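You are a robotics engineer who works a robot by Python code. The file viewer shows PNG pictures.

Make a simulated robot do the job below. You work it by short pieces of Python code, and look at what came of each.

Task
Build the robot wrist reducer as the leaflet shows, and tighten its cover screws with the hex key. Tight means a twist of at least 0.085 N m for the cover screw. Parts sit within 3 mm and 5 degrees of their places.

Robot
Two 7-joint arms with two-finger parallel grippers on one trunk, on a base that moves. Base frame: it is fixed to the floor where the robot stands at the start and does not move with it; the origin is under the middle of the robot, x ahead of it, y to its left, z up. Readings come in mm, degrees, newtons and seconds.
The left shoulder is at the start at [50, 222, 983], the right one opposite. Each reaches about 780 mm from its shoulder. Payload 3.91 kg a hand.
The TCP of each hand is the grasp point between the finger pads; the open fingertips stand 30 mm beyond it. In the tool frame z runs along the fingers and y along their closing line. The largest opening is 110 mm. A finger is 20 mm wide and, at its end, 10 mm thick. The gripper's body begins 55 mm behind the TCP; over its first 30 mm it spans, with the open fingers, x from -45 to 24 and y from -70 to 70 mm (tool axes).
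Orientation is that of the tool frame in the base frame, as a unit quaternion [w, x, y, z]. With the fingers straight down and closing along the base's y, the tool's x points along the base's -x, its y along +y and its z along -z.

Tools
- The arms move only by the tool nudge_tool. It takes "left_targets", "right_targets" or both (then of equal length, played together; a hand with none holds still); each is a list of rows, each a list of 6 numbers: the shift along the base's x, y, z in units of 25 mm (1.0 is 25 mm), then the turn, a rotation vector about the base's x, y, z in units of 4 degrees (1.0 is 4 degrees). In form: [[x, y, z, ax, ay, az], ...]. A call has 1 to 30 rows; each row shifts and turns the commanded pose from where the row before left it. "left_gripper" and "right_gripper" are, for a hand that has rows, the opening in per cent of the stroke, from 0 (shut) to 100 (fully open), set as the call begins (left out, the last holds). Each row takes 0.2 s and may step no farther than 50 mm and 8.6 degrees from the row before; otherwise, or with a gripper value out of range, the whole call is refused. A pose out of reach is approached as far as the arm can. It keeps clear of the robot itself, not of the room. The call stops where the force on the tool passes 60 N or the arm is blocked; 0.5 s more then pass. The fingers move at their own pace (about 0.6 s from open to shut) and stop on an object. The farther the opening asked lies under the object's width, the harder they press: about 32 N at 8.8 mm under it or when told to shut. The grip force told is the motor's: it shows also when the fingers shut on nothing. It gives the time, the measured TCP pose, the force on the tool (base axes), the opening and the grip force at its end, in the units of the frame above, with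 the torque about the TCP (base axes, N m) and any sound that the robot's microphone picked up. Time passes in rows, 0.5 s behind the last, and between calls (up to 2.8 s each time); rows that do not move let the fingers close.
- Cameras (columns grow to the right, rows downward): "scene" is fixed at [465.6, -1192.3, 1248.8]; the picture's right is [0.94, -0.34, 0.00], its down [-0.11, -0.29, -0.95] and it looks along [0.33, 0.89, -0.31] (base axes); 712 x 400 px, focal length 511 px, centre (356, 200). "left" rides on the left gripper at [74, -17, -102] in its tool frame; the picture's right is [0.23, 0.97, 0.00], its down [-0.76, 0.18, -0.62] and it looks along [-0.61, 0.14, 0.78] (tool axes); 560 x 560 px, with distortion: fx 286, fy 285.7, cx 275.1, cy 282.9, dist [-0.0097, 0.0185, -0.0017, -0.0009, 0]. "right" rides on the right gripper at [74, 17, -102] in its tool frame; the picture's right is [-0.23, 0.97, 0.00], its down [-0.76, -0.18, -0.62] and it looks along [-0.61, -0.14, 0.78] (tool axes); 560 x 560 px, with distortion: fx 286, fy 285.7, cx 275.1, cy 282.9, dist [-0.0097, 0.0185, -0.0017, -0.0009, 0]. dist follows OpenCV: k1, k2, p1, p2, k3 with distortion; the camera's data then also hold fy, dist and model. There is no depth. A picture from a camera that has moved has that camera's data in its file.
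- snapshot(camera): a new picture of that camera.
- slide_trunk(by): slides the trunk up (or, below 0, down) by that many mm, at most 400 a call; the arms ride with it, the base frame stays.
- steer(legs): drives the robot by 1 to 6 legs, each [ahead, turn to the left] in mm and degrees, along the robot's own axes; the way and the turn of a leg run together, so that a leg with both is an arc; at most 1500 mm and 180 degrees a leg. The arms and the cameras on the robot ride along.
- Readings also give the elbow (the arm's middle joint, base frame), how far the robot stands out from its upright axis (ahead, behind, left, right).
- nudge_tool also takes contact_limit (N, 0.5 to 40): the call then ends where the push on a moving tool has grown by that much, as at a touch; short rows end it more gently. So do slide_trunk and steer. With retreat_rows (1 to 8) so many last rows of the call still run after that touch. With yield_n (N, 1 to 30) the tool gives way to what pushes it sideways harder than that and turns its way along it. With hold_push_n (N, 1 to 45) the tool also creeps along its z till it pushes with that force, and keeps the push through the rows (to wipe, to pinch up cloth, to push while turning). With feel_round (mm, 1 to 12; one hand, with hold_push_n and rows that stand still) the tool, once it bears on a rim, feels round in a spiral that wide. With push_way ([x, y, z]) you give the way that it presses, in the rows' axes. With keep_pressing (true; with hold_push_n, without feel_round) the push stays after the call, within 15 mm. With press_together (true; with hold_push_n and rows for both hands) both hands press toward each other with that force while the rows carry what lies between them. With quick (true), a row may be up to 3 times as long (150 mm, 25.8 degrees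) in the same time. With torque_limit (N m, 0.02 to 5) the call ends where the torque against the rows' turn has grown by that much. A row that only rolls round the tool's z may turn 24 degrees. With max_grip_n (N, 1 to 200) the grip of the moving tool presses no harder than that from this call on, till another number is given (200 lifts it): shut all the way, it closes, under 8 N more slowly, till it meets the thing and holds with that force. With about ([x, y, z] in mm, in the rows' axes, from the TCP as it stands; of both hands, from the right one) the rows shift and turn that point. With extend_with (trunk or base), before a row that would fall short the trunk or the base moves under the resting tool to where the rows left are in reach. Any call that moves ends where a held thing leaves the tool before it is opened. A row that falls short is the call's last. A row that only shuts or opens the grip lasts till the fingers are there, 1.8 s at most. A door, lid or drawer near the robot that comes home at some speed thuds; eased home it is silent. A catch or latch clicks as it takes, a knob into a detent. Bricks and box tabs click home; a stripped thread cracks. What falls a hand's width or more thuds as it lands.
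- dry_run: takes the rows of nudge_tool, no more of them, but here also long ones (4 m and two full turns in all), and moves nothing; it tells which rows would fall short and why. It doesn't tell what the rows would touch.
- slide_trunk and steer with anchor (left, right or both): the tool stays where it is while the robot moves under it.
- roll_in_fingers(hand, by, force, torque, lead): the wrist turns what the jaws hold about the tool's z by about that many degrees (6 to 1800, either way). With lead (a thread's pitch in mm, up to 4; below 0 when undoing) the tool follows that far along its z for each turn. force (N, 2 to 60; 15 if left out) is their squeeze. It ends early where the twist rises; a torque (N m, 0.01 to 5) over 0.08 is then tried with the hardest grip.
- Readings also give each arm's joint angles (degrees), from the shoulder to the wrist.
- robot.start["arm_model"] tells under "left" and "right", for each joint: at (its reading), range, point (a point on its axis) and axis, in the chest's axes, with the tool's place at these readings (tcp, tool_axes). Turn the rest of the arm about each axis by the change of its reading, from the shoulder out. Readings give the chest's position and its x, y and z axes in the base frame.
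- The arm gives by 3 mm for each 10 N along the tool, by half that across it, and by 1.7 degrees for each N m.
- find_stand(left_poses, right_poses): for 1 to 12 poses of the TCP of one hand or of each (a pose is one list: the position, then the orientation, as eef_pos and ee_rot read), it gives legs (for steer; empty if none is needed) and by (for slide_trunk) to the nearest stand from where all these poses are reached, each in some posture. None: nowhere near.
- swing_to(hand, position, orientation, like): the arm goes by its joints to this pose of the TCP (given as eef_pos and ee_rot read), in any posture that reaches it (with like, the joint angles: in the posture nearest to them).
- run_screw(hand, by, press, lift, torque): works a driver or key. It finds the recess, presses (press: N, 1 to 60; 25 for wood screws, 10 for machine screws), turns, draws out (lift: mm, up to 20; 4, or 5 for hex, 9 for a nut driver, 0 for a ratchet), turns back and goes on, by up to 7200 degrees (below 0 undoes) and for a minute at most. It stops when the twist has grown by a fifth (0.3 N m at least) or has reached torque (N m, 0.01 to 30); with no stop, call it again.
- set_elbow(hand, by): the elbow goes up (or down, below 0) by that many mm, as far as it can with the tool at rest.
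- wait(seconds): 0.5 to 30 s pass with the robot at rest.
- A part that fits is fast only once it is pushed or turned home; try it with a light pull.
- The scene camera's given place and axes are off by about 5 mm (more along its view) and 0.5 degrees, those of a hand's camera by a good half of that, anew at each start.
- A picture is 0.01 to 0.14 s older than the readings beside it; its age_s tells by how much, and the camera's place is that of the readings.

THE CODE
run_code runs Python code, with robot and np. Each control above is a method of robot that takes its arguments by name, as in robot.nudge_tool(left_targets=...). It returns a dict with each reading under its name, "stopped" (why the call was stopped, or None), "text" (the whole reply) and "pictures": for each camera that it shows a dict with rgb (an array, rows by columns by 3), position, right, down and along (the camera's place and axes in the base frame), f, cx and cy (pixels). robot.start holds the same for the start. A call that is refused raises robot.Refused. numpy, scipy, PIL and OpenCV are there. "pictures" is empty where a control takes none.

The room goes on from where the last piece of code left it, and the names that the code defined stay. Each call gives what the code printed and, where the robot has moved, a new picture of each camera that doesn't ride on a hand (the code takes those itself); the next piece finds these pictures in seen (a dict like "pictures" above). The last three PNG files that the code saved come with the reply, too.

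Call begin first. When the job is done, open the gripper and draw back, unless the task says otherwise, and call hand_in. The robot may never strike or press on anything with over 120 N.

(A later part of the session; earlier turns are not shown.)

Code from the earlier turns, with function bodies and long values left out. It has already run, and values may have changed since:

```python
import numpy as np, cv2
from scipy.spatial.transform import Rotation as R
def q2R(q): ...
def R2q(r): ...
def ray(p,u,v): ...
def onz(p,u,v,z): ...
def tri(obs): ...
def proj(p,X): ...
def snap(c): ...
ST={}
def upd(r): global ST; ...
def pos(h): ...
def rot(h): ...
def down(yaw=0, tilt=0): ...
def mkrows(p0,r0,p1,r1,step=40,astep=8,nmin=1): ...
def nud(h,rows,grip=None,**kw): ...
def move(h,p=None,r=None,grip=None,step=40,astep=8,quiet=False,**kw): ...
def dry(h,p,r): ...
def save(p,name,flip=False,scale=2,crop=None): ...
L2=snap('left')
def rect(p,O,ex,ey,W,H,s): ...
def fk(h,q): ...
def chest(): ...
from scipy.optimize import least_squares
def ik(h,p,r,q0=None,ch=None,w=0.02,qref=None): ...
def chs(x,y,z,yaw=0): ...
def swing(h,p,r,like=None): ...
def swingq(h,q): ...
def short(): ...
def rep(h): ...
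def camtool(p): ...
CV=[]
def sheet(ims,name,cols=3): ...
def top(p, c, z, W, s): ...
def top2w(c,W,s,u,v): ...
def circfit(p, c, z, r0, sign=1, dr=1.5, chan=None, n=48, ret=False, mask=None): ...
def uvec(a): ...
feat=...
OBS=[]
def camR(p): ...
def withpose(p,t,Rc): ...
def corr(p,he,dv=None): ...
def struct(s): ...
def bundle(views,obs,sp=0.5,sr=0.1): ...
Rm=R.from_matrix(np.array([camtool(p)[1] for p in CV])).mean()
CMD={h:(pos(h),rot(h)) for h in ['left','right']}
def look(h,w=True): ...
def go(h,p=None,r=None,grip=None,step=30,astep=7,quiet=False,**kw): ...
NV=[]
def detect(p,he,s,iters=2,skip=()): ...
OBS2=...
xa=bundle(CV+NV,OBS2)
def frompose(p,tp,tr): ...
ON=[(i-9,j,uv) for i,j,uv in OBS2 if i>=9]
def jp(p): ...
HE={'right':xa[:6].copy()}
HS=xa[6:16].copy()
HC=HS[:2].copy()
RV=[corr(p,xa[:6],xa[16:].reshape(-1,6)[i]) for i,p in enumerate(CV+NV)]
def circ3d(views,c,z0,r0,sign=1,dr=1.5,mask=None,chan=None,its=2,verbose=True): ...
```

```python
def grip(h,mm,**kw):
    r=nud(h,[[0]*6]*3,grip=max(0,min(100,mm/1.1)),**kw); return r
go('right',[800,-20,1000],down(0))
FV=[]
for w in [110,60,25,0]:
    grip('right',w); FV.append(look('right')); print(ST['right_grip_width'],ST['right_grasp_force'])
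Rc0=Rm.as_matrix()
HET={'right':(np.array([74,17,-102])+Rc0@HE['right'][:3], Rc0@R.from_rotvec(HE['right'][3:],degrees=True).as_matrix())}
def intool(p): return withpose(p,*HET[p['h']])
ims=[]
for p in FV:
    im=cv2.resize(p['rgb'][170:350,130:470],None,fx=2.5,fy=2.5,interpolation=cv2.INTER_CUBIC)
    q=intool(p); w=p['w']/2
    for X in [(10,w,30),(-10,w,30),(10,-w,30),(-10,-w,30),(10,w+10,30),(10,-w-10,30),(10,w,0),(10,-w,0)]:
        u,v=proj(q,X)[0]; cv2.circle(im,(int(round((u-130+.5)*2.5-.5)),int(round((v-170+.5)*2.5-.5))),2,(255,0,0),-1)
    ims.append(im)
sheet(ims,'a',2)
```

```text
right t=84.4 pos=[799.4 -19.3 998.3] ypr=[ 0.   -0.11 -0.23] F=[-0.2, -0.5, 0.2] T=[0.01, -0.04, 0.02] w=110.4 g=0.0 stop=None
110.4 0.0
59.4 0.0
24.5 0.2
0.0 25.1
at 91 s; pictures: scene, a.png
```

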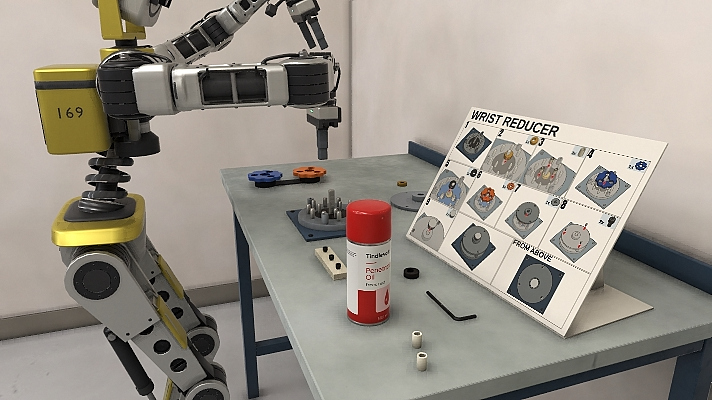

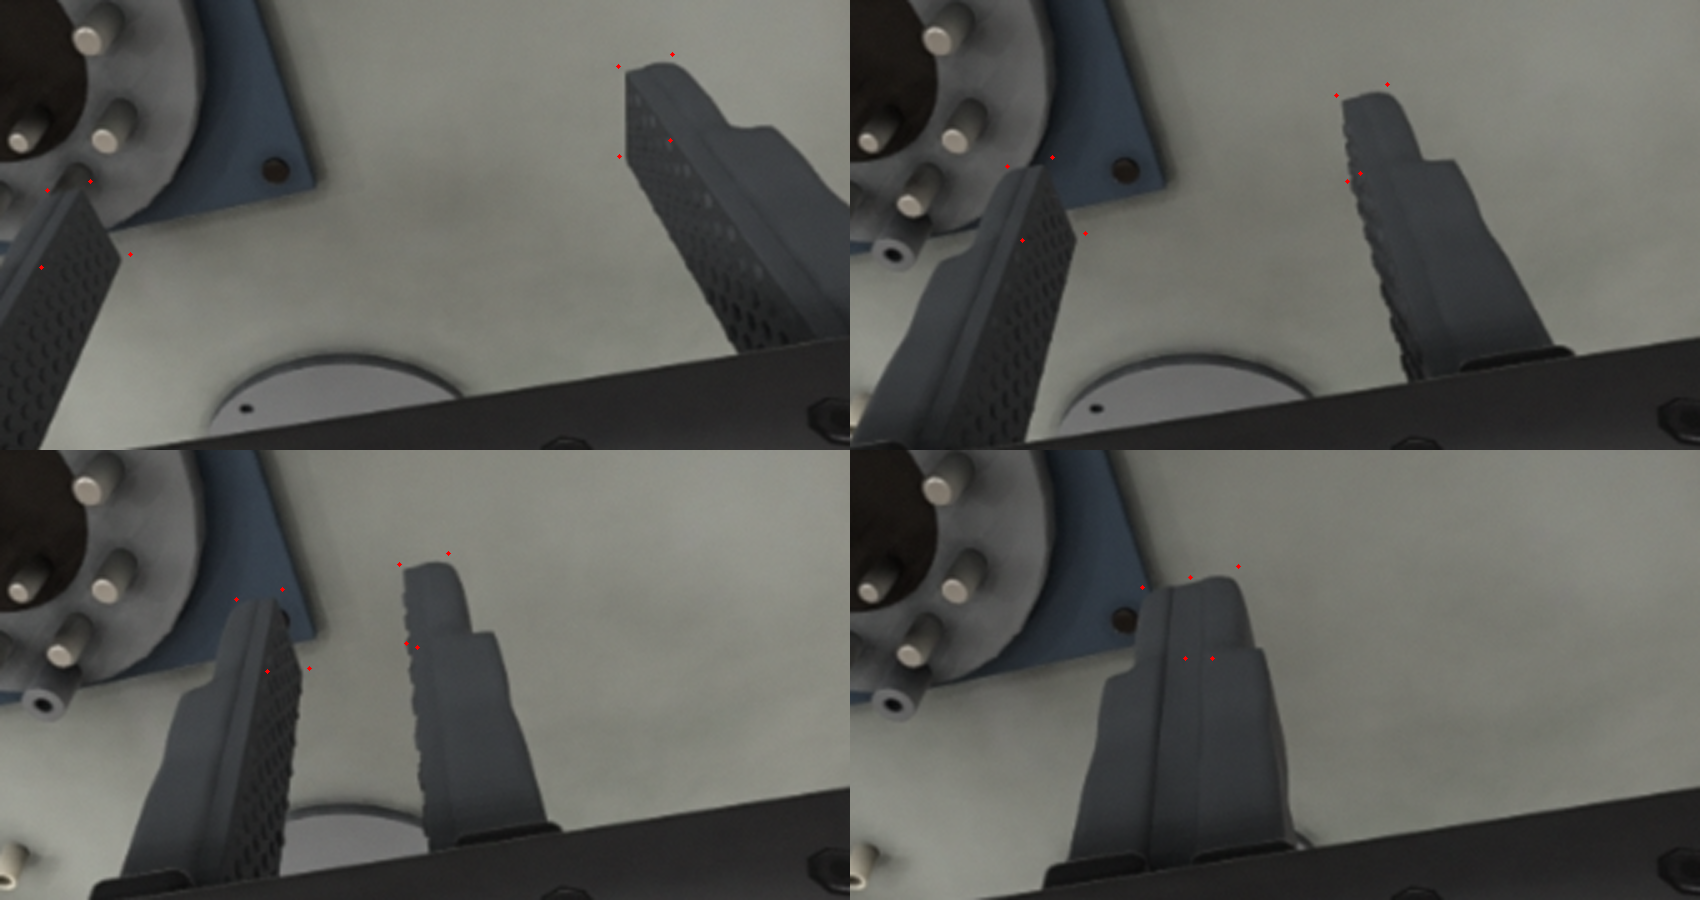

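```python
pts=[(0,1,1,626,72),(0,1,-1,626,160),(0,-1,1,79,188),(0,-1,-1,121,259),(1,1,1,492,101),(1,-1,1,191,165),(1,-1,-1,226,239),(2,1,1,404,119),(2,-1,1,275,148),(2,-1,-1,301,225)]
def f(x):
    res=[]
    for i,sy,sx,u,v in pts:
        q=intool(FV[i]); X=[sx*x[4]+x[0],sy*(FV[i]['w']/2+x[3])+x[1],30+x[2]]
        res+=list(proj(q,X)[0]-np.array([(u+.5)/2.5-.5+130,(v+.5)/2.5-.5+170]))
    return res
s=least_squares(f,[0,0,0,0,10]); print(s.x,s.fun)
go('right',[HC[0],HC[1],1000],down(0))
go('right',[HC[0],HC[1],968],down(0))
r=nud('right',[[0,0,-0.04,0,0,0]]*14,contact_limit=2); rep('right'); print(r['text'])
upd(robot.wait(seconds=0.5)); rep('right'); T1=look('right')
```

```text
[ 0.06 -0.39 -2.34  1.23  9.71] [-0.01 -0.3   0.18 -0.13  0.44  0.47 -0.28  0.49 -0.14 -0.26  0.79 -0.06 -0.12  0.15 -0.14  0.15 -0.58 -0.21 -0.12 -0.2 ]
right t=92.1 pos=[ 783.2 -147.9  999.2] ypr=[-0.11 -0.11  0.  ] F=[0.3, -1.3, -0.3] T=[0.0, -0.02, 0.0] w=0.0 g=24.7 stop=None
right t=92.9 pos=[ 782.6 -148.7  966.1] ypr=[-0.23 -0.11 -0.11] F=[-0.4, 0.0, 0.9] T=[0.02, 0.02, -0.02] w=0.0 g=25.2 stop=None
right t=95.7 pos=[ 782.  -145.9  957.3] ypr=[-0.23 -0.11 -0.11] F=[-0.7, -0.6, 0.2] T=[0.0, -0.01, 0.0] w=0.0 g=24.9 stop=stopped in row 12 (right hand): the force on the tool changed by as much as was asked; the commanded pose now lies on the row's line, as far along as the tool got
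  ! stopped in row 12 (right hand): the force on the tool changed by as much as was asked; the commanded pose now lies on the row's line, as far along as the tool got
clock: 95.7
left_eef_pos: [859.6, 248.8, 1249.6]
left_ee_rot: [0.216, 0.0, 0.976, 0.002]
left_force: [0.9, 0.3, 0.1]
left_ft_torque: [0.01, -0.02, 0.01]
left_grip_width: 109.9
left_grasp_force: 0.1
left_joint angles: [112.0, 45.5, -74.1, 87.6, 87.1, -104.0, 41.6]
left_elbow: [608.0, 421.9, 1265.5]
right_eef_pos: [782.0, -145.9, 957.3]
right_ee_rot: [0.001, 0.002, 1.0, -0.001]
right_force: [-0.7, -0.6, 0.2]
right_ft_torque: [0.0, -0.01, 0.0]
right_grip_width: 0.0
right_grasp_force: 24.9
right_joint angles: [84.5, 39.8, -88.8, 104.7, 85.1, -88.9, 64.9]
right_elbow: [640.5, -398.4, 1155.2]
right joints allow a turn about the tool's z of: [110.0, -230.0]
trunk travel left (down, up): [-421.0, 62.0]
robot x, y, heading: [352.0, -1.5, -0.3]
stands out: [530.0, 293.0, 490.0, 457.0]
chest position: [351.1, -0.4, 1177.3]
chest axes: [[1.0, -0.0034, 0.0001], [0.0034, 1.0, 0.0], [-0.0001, 0.0, 1.0]]
stopped in row 12 (right hand): the force on the tool changed by as much as was asked; the commanded pose now lies on the row's line, as far along as the tool got
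right t=96.2 pos=[ 782.2 -145.9  957.3] ypr=[-0.23 -0.11 -0.11] F=[-0.7, 0.1, -0.4] T=[0.04, 0.04, 0.01] w=0.0 g=25.1 stop=None
at 97 s; pictures: scene
```

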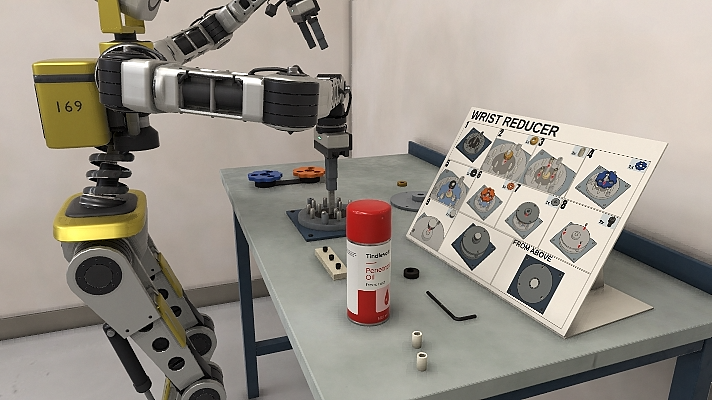

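```python
tn=np.mean([camtool(p)[0] for p in CV+NV+FV],0); Rm=R.from_matrix(np.array([camtool(p)[1] for p in CV+NV+FV])).mean(); print(tn)
NOM={'right':(np.array([74,17,-102.]),Rm)}
Rc0=Rm.as_matrix()
HET={'right':(np.array([74,17,-102])+Rc0@xa[:3]+np.array([-0.03,0.2,2.3]), Rc0@R.from_rotvec(xa[3:6],degrees=True).as_matrix())}
HS=xa[6:16].copy(); HS[2:5]-=2.3; HS[:2]=[781.4,-146.8]; HC=HS[:2].copy(); ZF=872.8; ZS=927.6
def toolpose(p):
    t0,R0_=NOM[p['h']]; r1=R.from_matrix(camR(p))*R0_.inv(); t1=np.array(p['position'])-r1.apply(t0)
    return (t1+p['tp'])/2, R.from_quat([r1.as_quat(),p['tr'].as_quat()]).mean(weights=[0.65,0.35])
def settool(p,tp,tr):
    t,Rc=HET[p['h']]; q=withpose(p,tp+tr.apply(t),tr.as_matrix()@Rc); q['TP']=tp; q['TR']=tr; return q
def view(h,w=True):
    p=look(h,w); p['raw']={k:p[k] for k in ['position','right','down','along']}
    return settool(p,*toolpose(p))
CMD['right']=(pos('right'),down(0))
go('right',[HC[0],HC[1],1060],grip=100)
go('right',[960,-130,1090],down(-35,-30))
K1=view('right'); save(K1,'a',True,2.5,(0,0,560,350))
go('right',[1020,-150,1030],down(-45,-40))
K2=view('right'); save(K2,'b',True,2.5,(0,0,560,350))
```

```text
[  73.61   16.66 -102.7 ]
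right t=98.1 pos=[ 776.9 -149.1 1059.5] ypr=[-0.11 -0.23  0.  ] F=[-0.1, -0.3, 0.0] T=[0.0, -0.02, 0.01] w=109.2 g=0.0 stop=None
right t=100.0 pos=[ 958.5 -131.6 1091.9] ypr=[-35.55 -29.94  -0.01] F=[-0.2, 0.7, 0.9] T=[0.0, 0.0, 0.0] w=109.2 g=0.1 stop=None
right t=101.5 pos=[1018.3 -152.1 1028.4] ypr=[-44.81 -40.    -0.35] F=[0.4, -0.6, -0.4] T=[0.0, 0.03, 0.01] w=109.2 g=0.1 stop=None
at 102 s; pictures: scene, a.png, b.png
```

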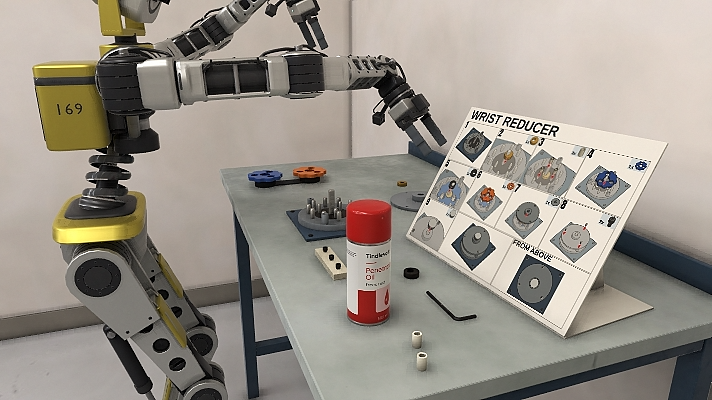

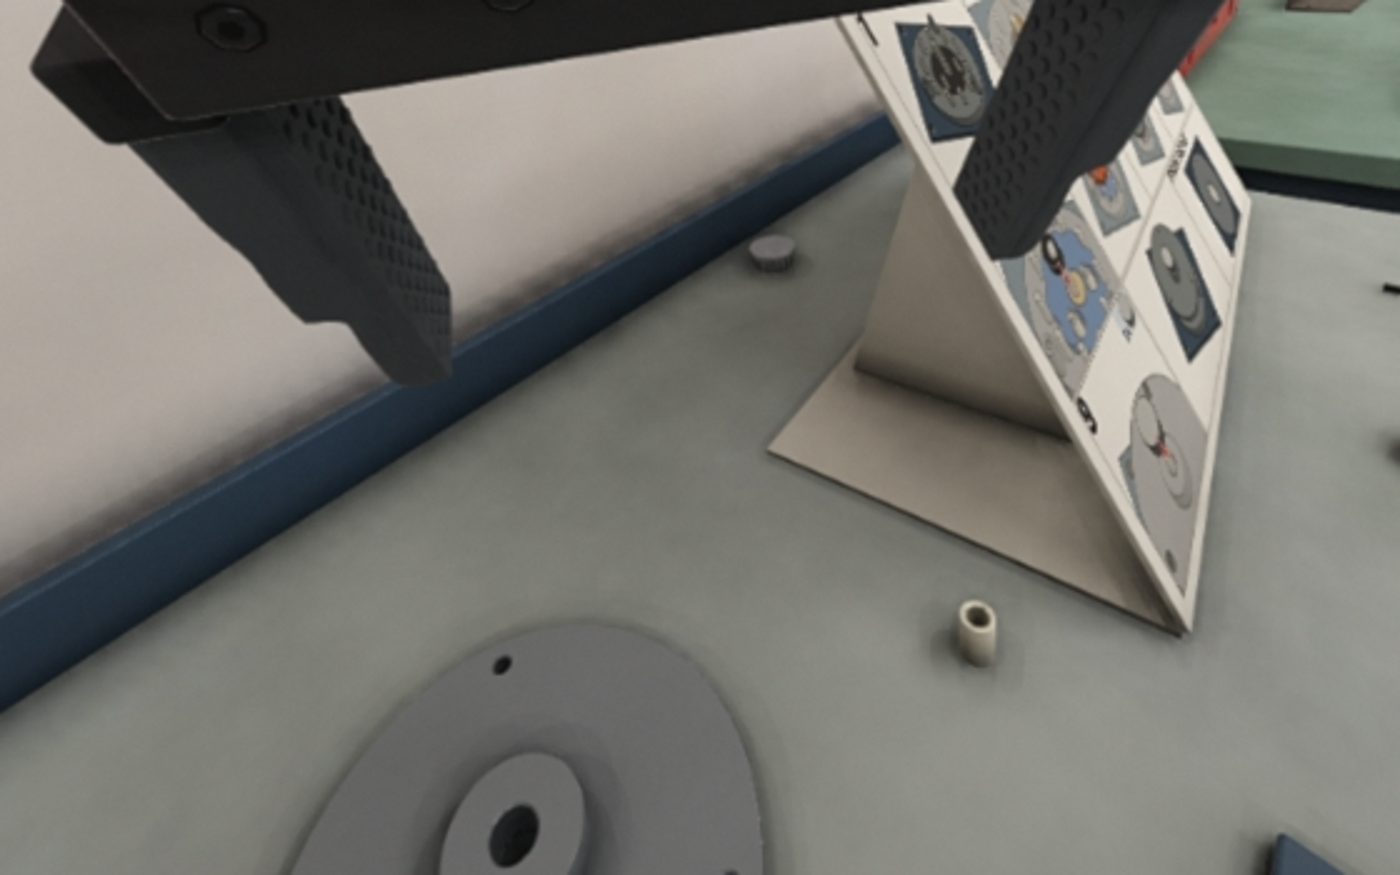

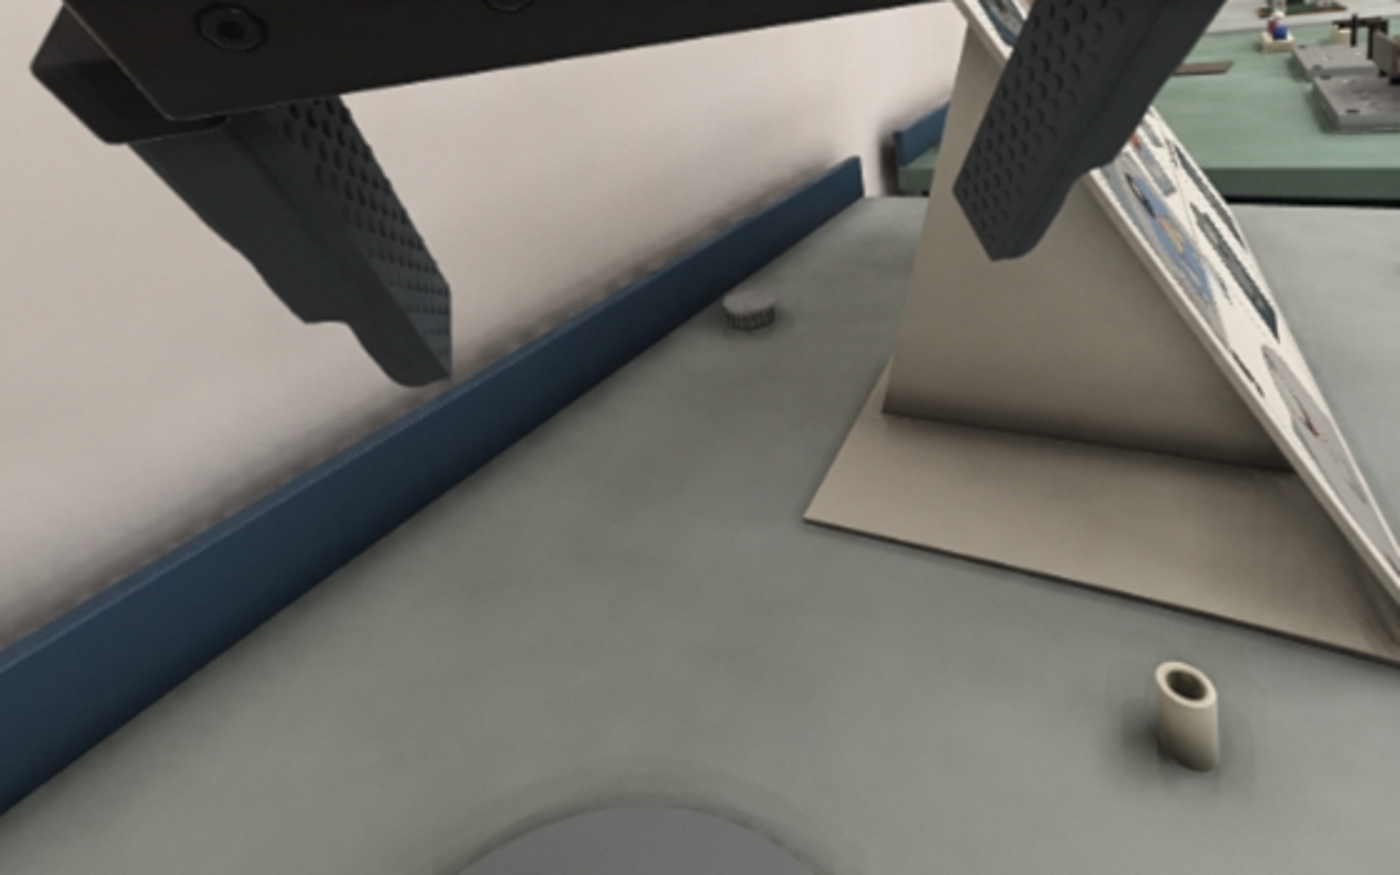

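```python
def fl(p,U,V,s=2.5,crop=(0,0,560,350)): return (p,crop[2]-(U+.5)/s-.5,crop[3]-(V+.5)/s-.5)
print('knob top',tri([fl(K1,772,246),fl(K2,750,300)]),tri([fl(K1,772,246),fl(K2,750,300),(L2,560-1115/2,560-880/2)]))
print('stand corner',tri([fl(K1,767,451),fl(K2,803,519)]))
print('rib',tri([fl(K1,855,367),fl(K2,883,412)]))
print('sleeve',tri([fl(K1,977,615),fl(K2,1185,684)]))
ZT=845
for U,V in [(0,812),(400,528),(864,196)]: print('rail',onz(*fl(K2,U,V),ZT))
for U,V in [(0,712),(400,462),(890,150)]: print('rail',onz(*fl(K1,U,V),ZT))
print(onz(*fl(K1,1190,632),ZT),onz(*fl(K1,1251,200),ZT))
print(onz(*fl(K2,723,300),863),onz(*fl(K2,776,300),863))
o,d=ray(*fl(K2,858,157)); print(o+d*(1265-o[0])/d[0])
```

```text
knob top (array([1211.07, -431.37,  868.65]), [0.91, 0.91]) (array([1194.69, -409.08,  881.02]), [3.25, 1.57, 2.0])
stand corner (array([1087.48, -269.21,  853.66]), [0.09, 0.09])
rib (array([1087.93, -357.46,  852.21]), [0.69, 0.69])
sleeve (array([ 956.33, -236.82,  871.92]), [0.64, 0.64])
rail [1271.59  -59.32  845.  ]
rail [1267.56 -194.95  845.  ]
rail [1267.9  -762.21  845.  ]
rail [1269.35   33.59  845.  ]
rail [1265.   -139.64  845.  ]
rail [1268.06 -709.3   845.  ]
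[ 898.89 -300.96  845.  ] [ 945.72 -737.64  845.  ]
[1237.15 -436.55  863.  ] [1198.97 -446.47  863.  ]
[1265.   -751.63  891.97]
at 102 s; pictures: none, as the robot has not moved
```

```python
ZT=850
go('right',[900,-150,1150],down(-10,-25))
go('right',[800,-300,1200],down(0,-20))
S=snap('scene'); save(S,'a',False,3,(0,50,330,400))
def ony(p,u,v,y):
    o,d=ray(p,u,v); return o+d*(y-o[1])/d[1]
for n,(u,v) in dict(hipfront=(147,205),hipback=(53,225),knee=(222,385),chestlow=(160,145)).items(): print(n,ony(S,u,v,0),ony(S,u,v,100),ony(S,u,v,-100))
for ch in [chs(400,-100,1170,0),chs(420,-100,1170,-15),chs(400,-100,1170,-30),chs(400,-150,1170,-25)]:
    print(ch[0])
    for h,p,r in [('left',[1068,80,885],down(0)),('left',[1068,80,980],down(0)),('left',[781,-147,910],down(0)),('left',[781,-147,1000],down(0)),('left',[703,220,900],down(0)),('left',[835,220,900],down(0))]:
        q,e,el,m=ik(h,p,r,ch=ch); print('  ',p,q.round(),round(e,1),el.round(),round(m))
```

```text
right t=103.7 pos=[ 897.9 -151.1 1147. ] ypr=[ -9.97 -25.29  -0.12] F=[-1.1, -0.4, -0.4] T=[0.0, -0.04, 0.0] w=109.2 g=0.0 stop=None
right t=105.6 pos=[ 800.  -299.3 1199.8] ypr=[ -0.08 -20.17  -0.22] F=[-0.7, 1.0, -0.7] T=[-0.03, 0.01, 0.01] w=109.2 g=0.0 stop=None
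hipfront [396.5    0.   881.59] [390.71 100.   850.79] [ 402.3  -100.    912.39]
hipback [204.97   0.   858.1 ] [183.11 100.   825.33] [ 226.82 -100.    890.87]
knee [521.21   0.   363.63] [525.88 100.   289.39] [ 516.55 -100.    437.87]
chestlow [ 439.09    0.   1016.4 ] [436.87 100.   996.91] [ 441.31 -100.   1035.89]
[ 400. -100. 1170.]
   [1068, 80, 885] [ 79.  -0. -64.   8.  63. -76.   8.] 27.0 [ 744.  102. 1123.] 6
   [1068, 80, 980] [ 88.  -1. -60.   8.  60. -87.   7.] 21.8 [ 748.  102. 1170.] 6
   [781, -147, 910] [ 73.   7. -84.  93.  73. -95.  85.] 0.0 [ 735.  138. 1083.] 20
   [781, -147, 1000] [ 87.   7. -84.  94.  88. -96.  87.] 0.0 [ 748.  138. 1159.] 19
   [703, 220, 900] [  4.  69. -13. 130.  68. -98.  42.] 0.0 [ 478.  398. 1059.] 14
   [835, 220, 900] [  38.   51.  -34.  100.   62. -105.   30.] 0.0 [ 583.  346. 1025.] 10
[ 420. -100. 1170.]
   [1068, 80, 885] [  58.   23.  -23.   48.   33. -101.   15.] 0.0 [ 789.  146. 1038.] 14
   [1068, 80, 980] [  68.   28.  -32.   53.   43. -110.   20.] 0.0 [ 805.  162. 1084.] 5
   [781, -147, 910] [  59.   23.  -70.  111.   65. -106.   95.] 0.0 [ 787.  133. 1030.] 9
   [781, -147, 1000] [  83.   25.  -78.  113.   87. -101.  102.] 0.0 [ 821.  134. 1138.] 14
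   [703, 220, 900] [ -50.   48.   44.  142.   64. -102.   33.] 0.0 [ 456.  360. 1039.] 2
   [835, 220, 900] [-17.  73.  12. 117.  73. -92.  37.] 0.0 [ 594.  379. 1086.] 23
[ 400. -100. 1170.]
   [1068, 80, 885] [  44.   48.  -21.   62.   49. -100.   22.] 0.0 [ 798.  175. 1036.] 15
   [1068, 80, 980] [  59.   55.  -34.   66.   61. -108.   27.] 0.0 [ 814.  192. 1091.] 7
   [781, -147, 910] [  55.   43.  -65.  122.   68. -102.  101.] 0.0 [ 817.  134. 1045.] 13
   [781, -147, 1000] [  76.   45.  -70.  123.   87. -104.  107.] 0.0 [ 843.  127. 1123.] 11
   [703, 220, 900] [ 27. 134. -87. 142.  77. -29.  47.] 0.0 [ 594.  307. 1343.] 2
   [835, 220, 900] [ -46.   52.   52.  120.   67. -101.   28.] 0.0 [ 575.  336. 1042.] 14
[ 400. -150. 1170.]
   [1068, 80, 885] [  48.   40.  -13.   54.   37. -102.   11.] 0.0 [ 786.  122. 1030.] 13
   [1068, 80, 980] [  60.   47.  -25.   58.   49. -111.   16.] 0.0 [ 801.  143. 1081.] 4
   [781, -147, 910] [  47.   43.  -56.  125.   65. -107.   93.] 0.0 [ 778.  131. 1023.] 8
   [781, -147, 1000] [  74.   48.  -68.  126.   87. -105.  101.] 0.0 [ 815.  131. 1119.] 10
   [703, 220, 900] [ 25. 132. -83. 135.  91. -30.  30.] 0.0 [ 569.  273. 1340.] 9
   [835, 220, 900] [ -43.   56.   49.  112.   68. -100.   20.] 0.0 [ 561.  302. 1050.] 15
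at 106 s; pictures: scene, a.png
```

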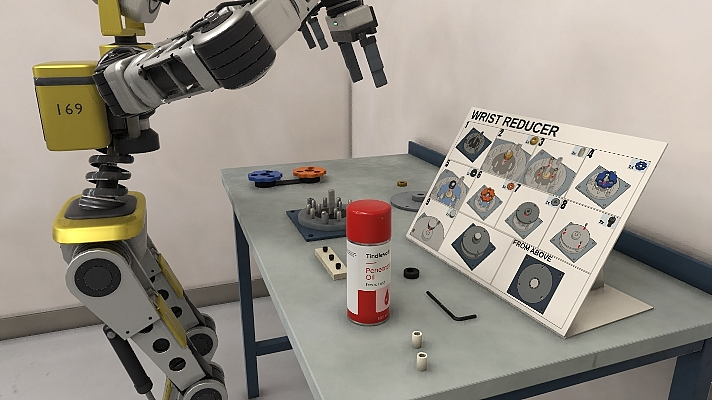

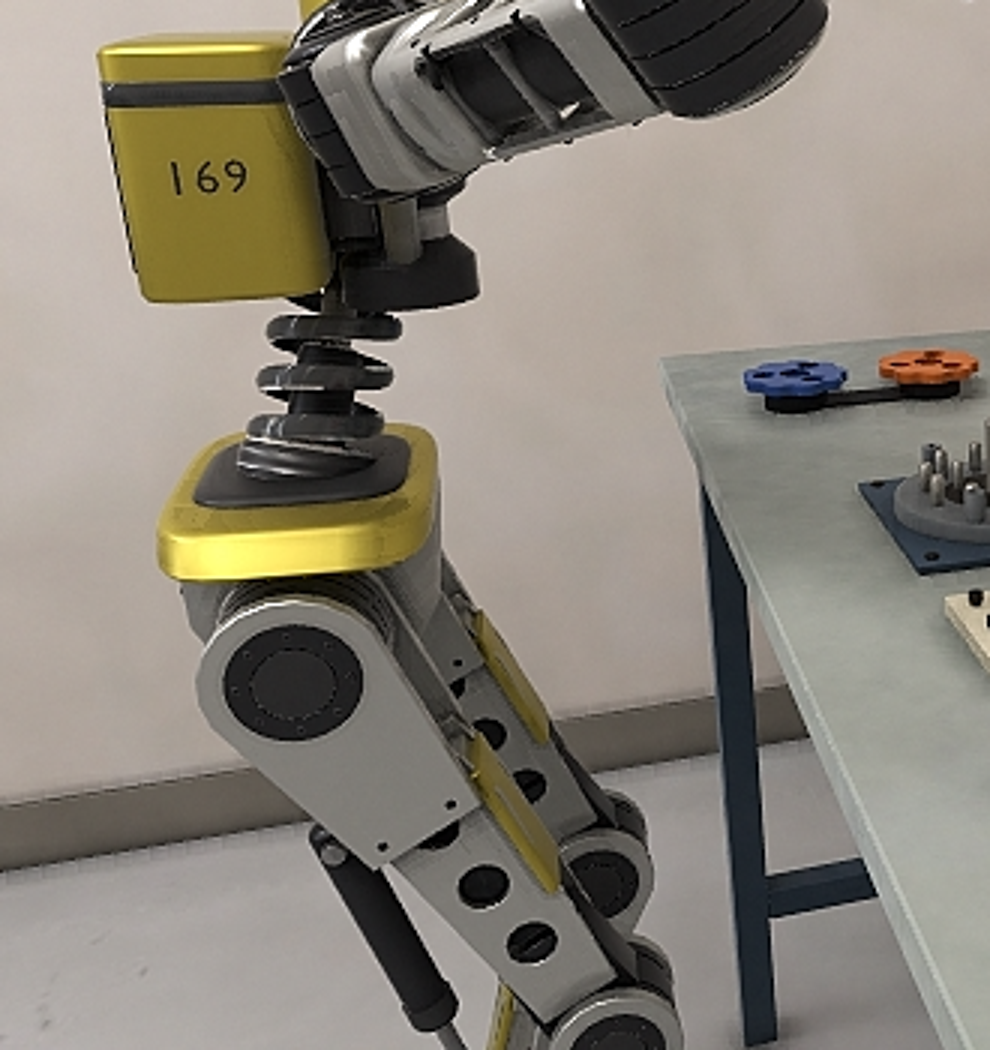

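```python
def base():
    c,C=chest(); return c[0],c[1],np.degrees(np.arctan2(C[1,0],C[0,0]))
def resync(hs=('left','right')):
    for h in hs: CMD[h]=(pos(h),rot(h))
def steer(legs,**kw):
    r=upd(robot.steer(legs=[[float(a),float(b)] for a,b in legs],**kw)); resync(); print('steer',r['stopped'],np.round(base(),1),chest()[0][2]); short(); return r
def drive_to(x,y,hd,xw=150):
    x0,y0,h0=base()
    L=(x0-xw)/np.cos(np.radians(h0)); steer([[-L,0]])
    x0,y0,h0=base(); a=np.degrees(np.arctan2(y-y0,x-x0)); steer([[0,a-h0]])
    x0,y0,h0=base(); steer([[np.hypot(x-x0,y-y0),0]])
    x0,y0,h0=base()
    if abs(hd-h0)>1: steer([[0,hd-h0]])
drive_to(420,-100,-15)
print(pos('left'),pos('right'),ST['right_elbow'],ST['left_elbow'])
```

```text
steer None [145.1  -0.3  -0.1] 1173.8
steer None [145.1  -0.5 -19.6] 1173.8
steer None [413.4 -94.7 -19.3] 1173.5
steer None [413.1 -95.1 -14.9] 1173.5
[ 970.3   16.2 1249.8] [ 771.9 -498.8 1199.5] [489.1, -604.3, 1238.4] [770.6, 244.3, 1263.3]
at 113 s; pictures: scene
```

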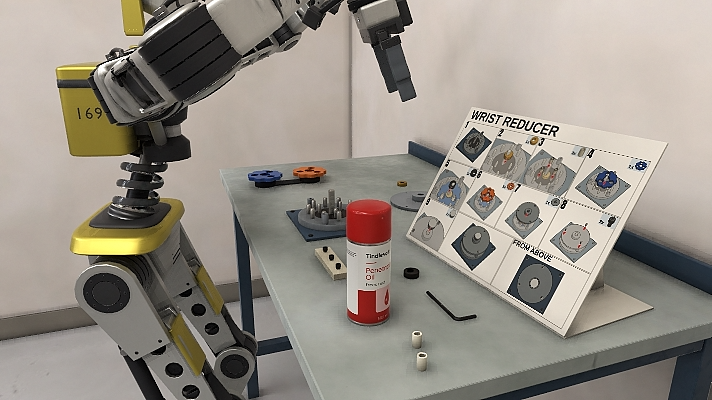

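```python
go('left',[900,-50,1100],down(-15,-10))
LV=[]
def around(yaw,z,off=15,tilt=0,lat=0):
    o=R.from_euler('z',yaw,degrees=True).apply([off,lat,0]); return [HC[0]+o[0],HC[1]+o[1],z],down(yaw,tilt)
for a in [(0,1060,15,0),(0,965,15,0),(45,975,15,0),(0,975,0,-20),(-45,970,15,0),(-45,990,15,0,-50),(-90,965,20,0),(-90,1080,20,0),(-90,990,0,-25),(-135,970,15,0),(-180,970,15,0),(-180,1000,30,0,40),(-225,970,15,0),(-120,1000,25,12),(-60,975,-15,0,30)]:
    ok=go('left',*around(*a),quiet=True); v=look('left'); LV.append(v)
    print(ok,v['tp']-v['cmd'][0],np.round(v['q']),ST['left_elbow'])
sheet([p['rgb'][:330] for p in LV],'a')
```

```text
left t=114.3 pos=[ 896.2  -48.9 1102.1] ypr=[-14.86  -9.98  -0.2 ] F=[-1.0, 0.6, -0.7] T=[-0.02, 0.0, -0.01] w=109.9 g=0.1 stop=None
True [-3.8 -0.8 -1.2] [ 95.  24. -81. 107.  98. -99.  98.] [816.8, 137.8, 1203.2]
True [-1.1  1.3 -0.8] [ 85.  26. -89. 109.  86. -91.  98.] [815.0, 143.0, 1151.0]
True [ 0.29 -0.01 -1.1 ] [ 85.  28. -87. 111.  86. -92. 143.] [812.9, 151.0, 1154.4]
True [-0.9  1.6 -0.8] [ 91.  22. -96. 122.  70. -93. 115.] [820.2, 123.0, 1180.6]
True [-0.31  2.31  1.8 ] [ 89.  24. -93. 108.  88. -87.  54.] [819.2, 132.0, 1178.0]
True [ 0.85  2.56 -0.6 ] [ 91.  16. -90. 107.  91. -89.  61.] [817.7, 94.1, 1181.0]
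True [-1.2  2.9  0.3] [ 88.  22. -92. 108.  88. -88.  11.] [819.1, 119.7, 1164.1]
True [1.1 2.4 1.7] [100.  21. -83. 105. 102. -98.  10.] [814.4, 118.3, 1229.8]
True [0.7 4.1 0.8] [ 81.  42. -83. 124.  82. -70.   6.] [792.4, 224.1, 1142.1]
True [0.41 1.01 0.3 ] [ 90.  23. -92. 111.  89. -88. -32.] [815.8, 127.7, 1168.7]
True [-0.1  1.   0.9] [ 88.  25. -92. 114.  88. -88. -76.] [814.0, 140.1, 1170.5]
True [-0.5  2.  -0.5] [ 94.  17. -90. 109.  94. -90. -73.] [815.6, 90.8, 1190.2]
True [-0.29  1.09 -1.6 ] [  89.   27.  -92.  115.   89.  -88. -122.] [815.5, 151.1, 1167.7]
True [ 1.6  -0.65 -0.3 ] [ 94.  13. -92. 106.  91. -99. -13.] [815.6, 77.6, 1193.9]
True [-1.68  1.11 -1.1 ] [ 92.  31. -92. 112.  91. -88.  36.] [812.5, 167.9, 1171.3]
at 148 s; pictures: scene, a.png
```

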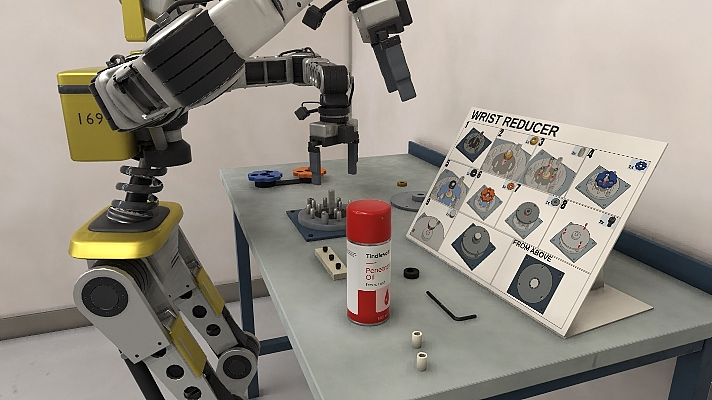

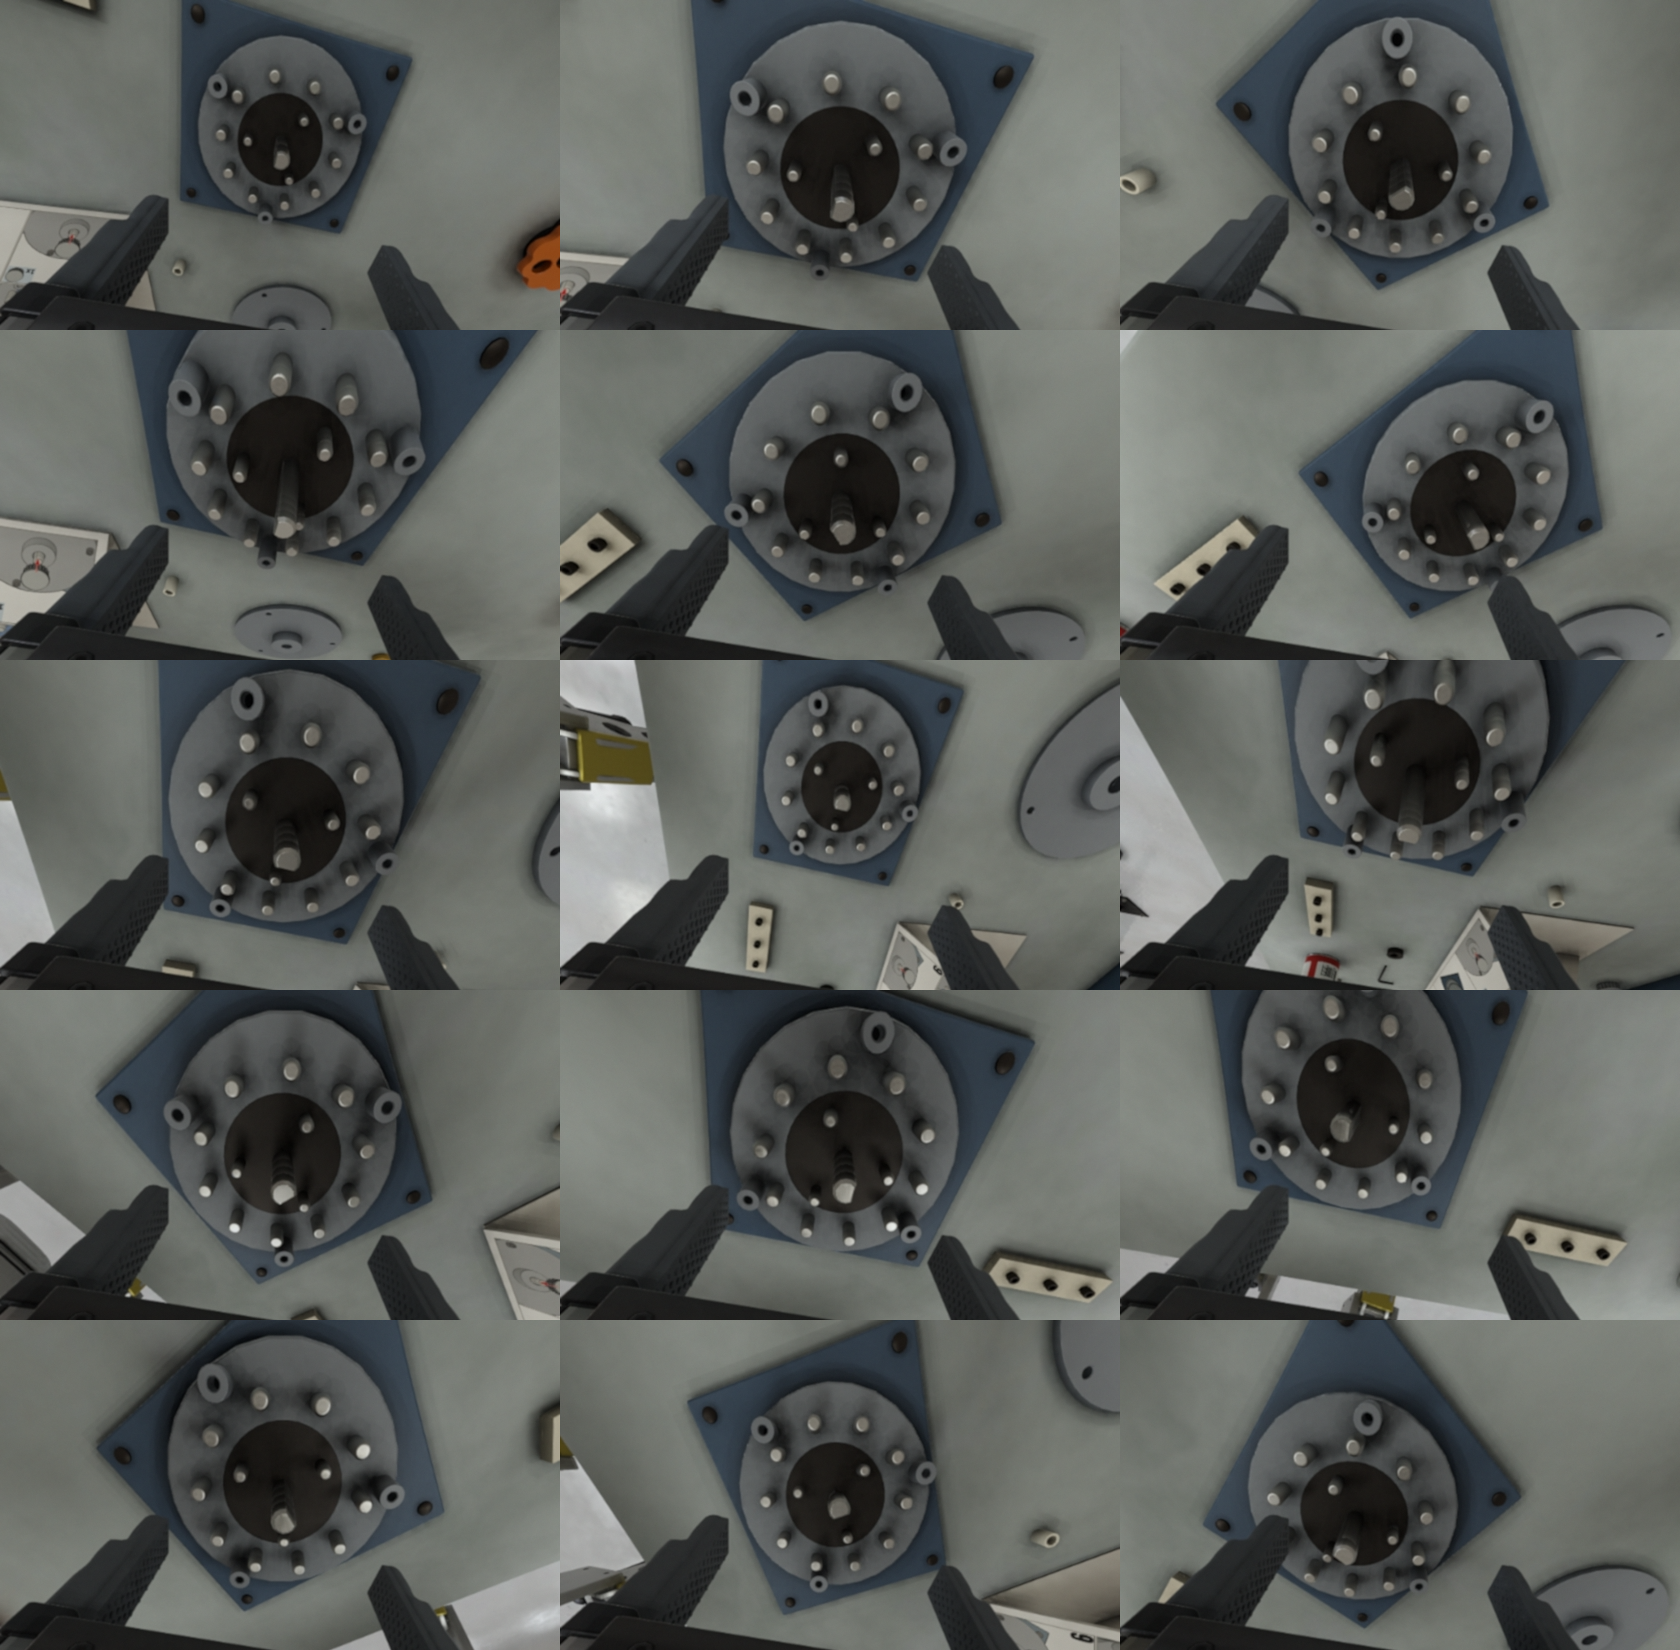

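```python
tl=np.mean([camtool(p)[0] for p in LV],0); Rml=R.from_matrix(np.array([camtool(p)[1] for p in LV])).mean(); print(tl)
NOM['left']=(np.array([74,-17,-102.]),Rml); HET['left']=(np.array([74,-17,-102.]),Rml.as_matrix())
LV2=[settool(p,*toolpose(p)) for p in LV]
OL=[]
for i,p in enumerate(LV2):
    f=circfit(p,HC,ZF,39.8,-1,dr=5); s=HS.copy(); s[:2]=f[0]
    o,sh=detect(p,np.zeros(6),s,iters=3); print(len(o),f[0]-HC,round(f[1],1),sh); OL+=[(i,j,uv) for j,uv in o]
xl=bundle(LV2,OL,sp=0.35,sr=0.07)
HET['left']=(np.array([74,-17,-102])+Rml.as_matrix()@xl[:3], Rml.as_matrix()@R.from_rotvec(xl[3:6],degrees=True).as_matrix())
go('left',[900,20,1000],down(0))
FL=[]
for w in [110,60,25]:
    grip('left',w); FL.append(look('left'))
ims=[]
for p in FL:
    im=cv2.resize(p['rgb'][170:350,90:430],None,fx=2.5,fy=2.5,interpolation=cv2.INTER_CUBIC)
    q=intool(p); w=p['w']/2+1.23
    for X in [(9.7,w,30),(-9.7,w,30),(9.7,-w,30),(-9.7,-w,30)]:
        u,v=proj(q,X)[0]; cv2.circle(im,(int(round((u-90+.5)*2.5-.5)),int(round((v-170+.5)*2.5-.5))),1,(255,0,0),-1)
    ims.append(im)
sheet(ims,'a',2)
```

```text
[  73.73  -17.58 -104.11]
15 [-0.56  1.87] 39.5 [-0.1  -0.15]
16 [-0.28  1.91] 39.5 [-0.06 -0.05]
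15 [-0.67 -0.29] 39.4 [-0.11 -0.08]
16 [-1.06  2.02] 39.5 [ 0.09 -0.07]
16 [0.63 2.23] 39.6 [-0.12 -0.08]
15 [0.21 0.8 ] 39.5 [ 0.   -0.11]
16 [0.78 1.02] 39.5 [-0.19 -0.07]
15 [0.88 1.69] 39.6 [-0.35 -0.15]
13 [1.64 1.86] 39.5 [-0.25 -0.2 ]
16 [0.88 0.45] 39.6 [-0.4  -0.17]
15 [ 0.12 -1.25] 39.8 [-0.35 -0.1 ]
14 [0.93 0.2 ] 39.5 [-0.09 -0.11]
16 [-0.03 -0.14] 39.6 [-0.1   0.01]
16 [1.45 0.37] 39.6 [-0.29 -0.22]
14 [0.27 2.24] 39.4 [-0.27 -0.18]
he [-0.78 -1.5   0.29 -0.26  0.05 -0.28] +- [0.44 0.63 0.82 0.08 0.18 0.19]
struct [ 781.27 -146.13  892.5   892.7   891.87   67.02   52.02   29.08    0.33    0.39] +- [0.14 0.15 0.84 0.83 0.84 0.27 0.2  0.12 0.25 0.26]
[[-0.09 -0.01  0.08 -0.    0.01 -0.01]
 [-0.06 -0.18 -0.14 -0.02  0.02 -0.02]
 [-0.18  1.03  0.17  0.08  0.03  0.  ]
 [ 0.21 -0.2  -0.28 -0.02  0.02 -0.01]
 [-0.07 -0.46 -0.23 -0.03  0.02 -0.04]
 [ 0.15  0.41 -0.13  0.06 -0.01 -0.03]
 [ 0.13  0.1   0.01  0.   -0.02  0.01]
 [ 0.2  -0.07 -0.05 -0.01 -0.04  0.01]
 [-0.39  0.05 -0.13  0.01  0.04  0.  ]
 [ 0.14  0.    0.04 -0.   -0.01  0.02]
 [ 0.22  0.92 -0.17  0.06 -0.03  0.01]
 [-0.07 -0.47  0.46 -0.03  0.02  0.01]
 [-0.1  -0.06  0.37  0.    0.03 -0.01]
 [-0.27  0.1   0.02  0.01  0.05  0.02]
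 [ 0.09 -0.16  0.17 -0.05 -0.01  0.04]]
rms px 0.2159449747399129 63.35038280781726
left t=150.3 pos=[900.3  21.3 999.8] ypr=[ 0.11  0.11 -0.11] F=[-0.1, 0.3, -0.4] T=[0.02, 0.0, 0.02] w=109.9 g=0.2 stop=None
at 155 s; pictures: scene, a.png
```

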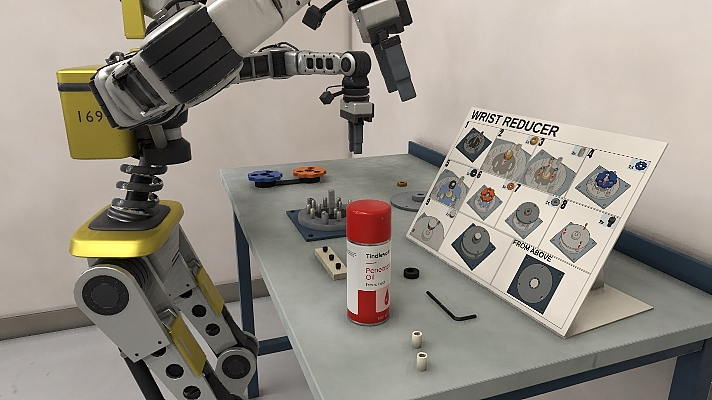

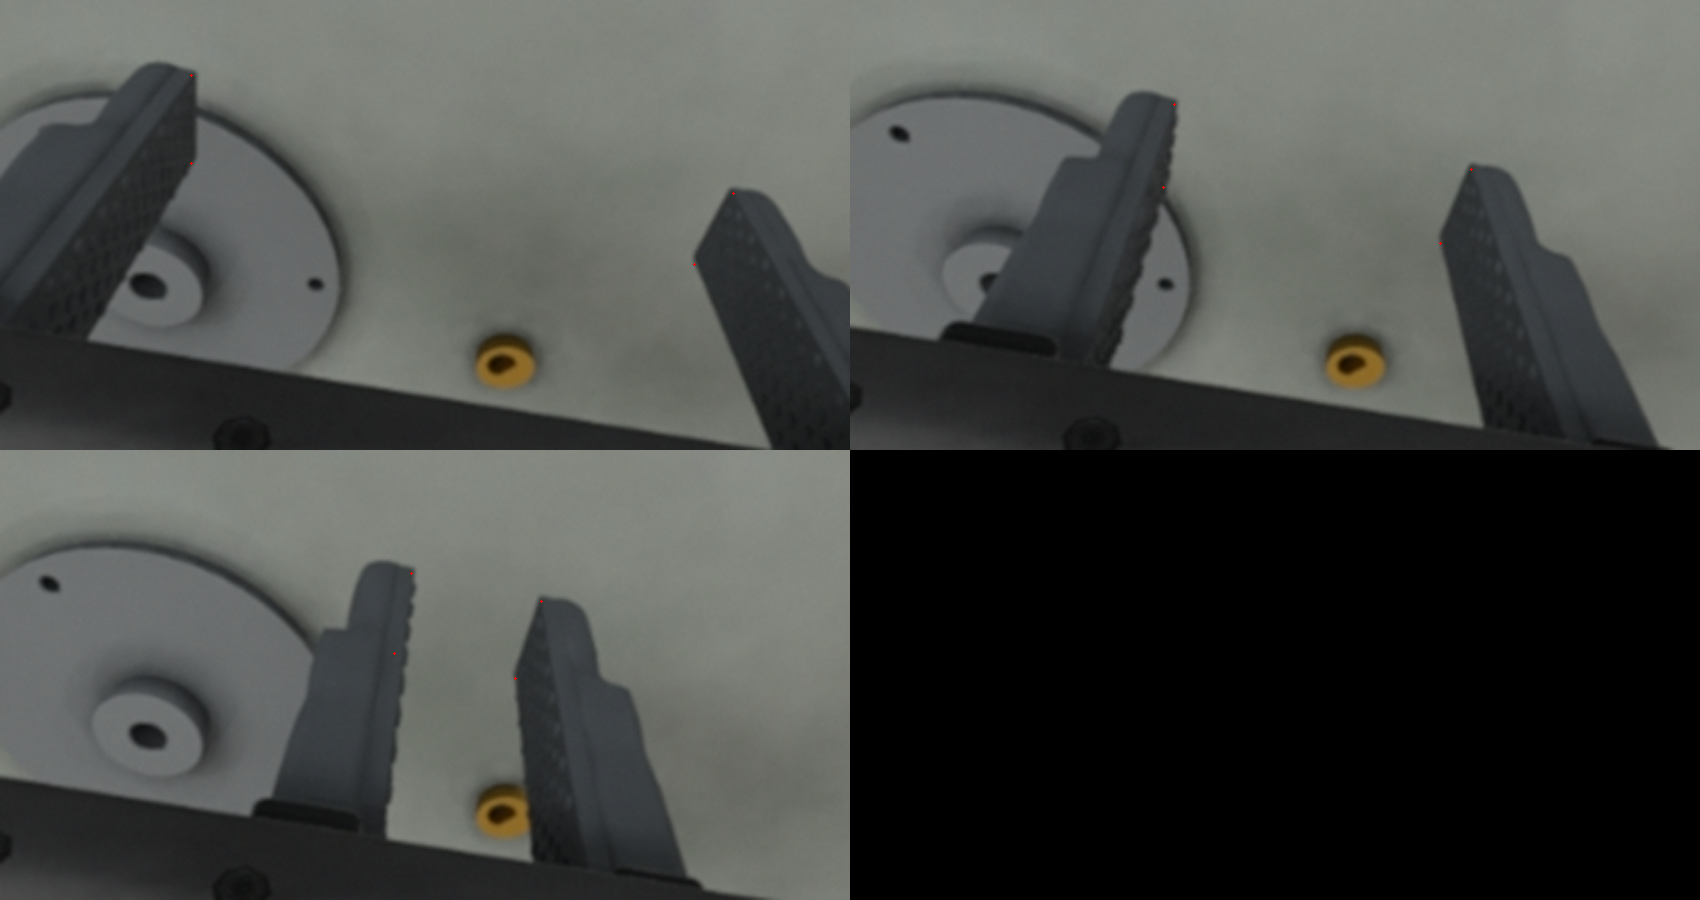

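```python
HET['left']=(HET['left'][0]+np.array([0,-0.1,-1.5]),HET['left'][1])
HS[:2]=[781.35,-146.45]; HS[8:]=0.25; HC=HS[:2].copy()
B0=np.array([1066,81.])
BV=[]
for yaw,z,off in [(0,930,-10),(-90,905,20),(-170,905,25),(45,905,15)]:
    o=R.from_euler('z',yaw,degrees=True).apply([off,0,0])
    go('left',[B0[0]+o[0],B0[1]+o[1],z],down(yaw),grip=70); BV.append(view('left'))
sheet([top(p,B0,860,50,12) for p in BV],'a',2)
```

```text
left t=156.6 pos=[1057.3   83.5  931.2] ypr=[-0.    0.23 -0.23] F=[0.9, -0.2, -0.6] T=[-0.02, 0.01, -0.06] w=77.2 g=0.1 stop=None
left t=160.0 pos=[1067.1   61.5  904.2] ypr=[-89.84   0.    -0.32] F=[0.3, -0.7, -0.2] T=[0.0, -0.02, -0.01] w=77.2 g=0.1 stop=None
left t=163.4 pos=[1041.1   78.6  904.9] ypr=[-170.24    0.01   -0.11] F=[0.2, -0.1, 0.6] T=[0.02, -0.01, 0.03] w=77.2 g=0.1 stop=None
left t=165.4 pos=[1049.3   83.3  905.4] ypr=[155.51   0.06  -0.25] F=[0.6, 0.0, -0.9] T=[0.01, -0.01, -0.02] w=77.2 g=0.0 stop=None
  ! left hand out of reach, approached as far as the arm can: row 6 (row 6: joint 7 at its end (1 is at the shoulder); short by 2.0 mm and 7.0 degrees)
at 166 s; pictures: scene, a.png
```

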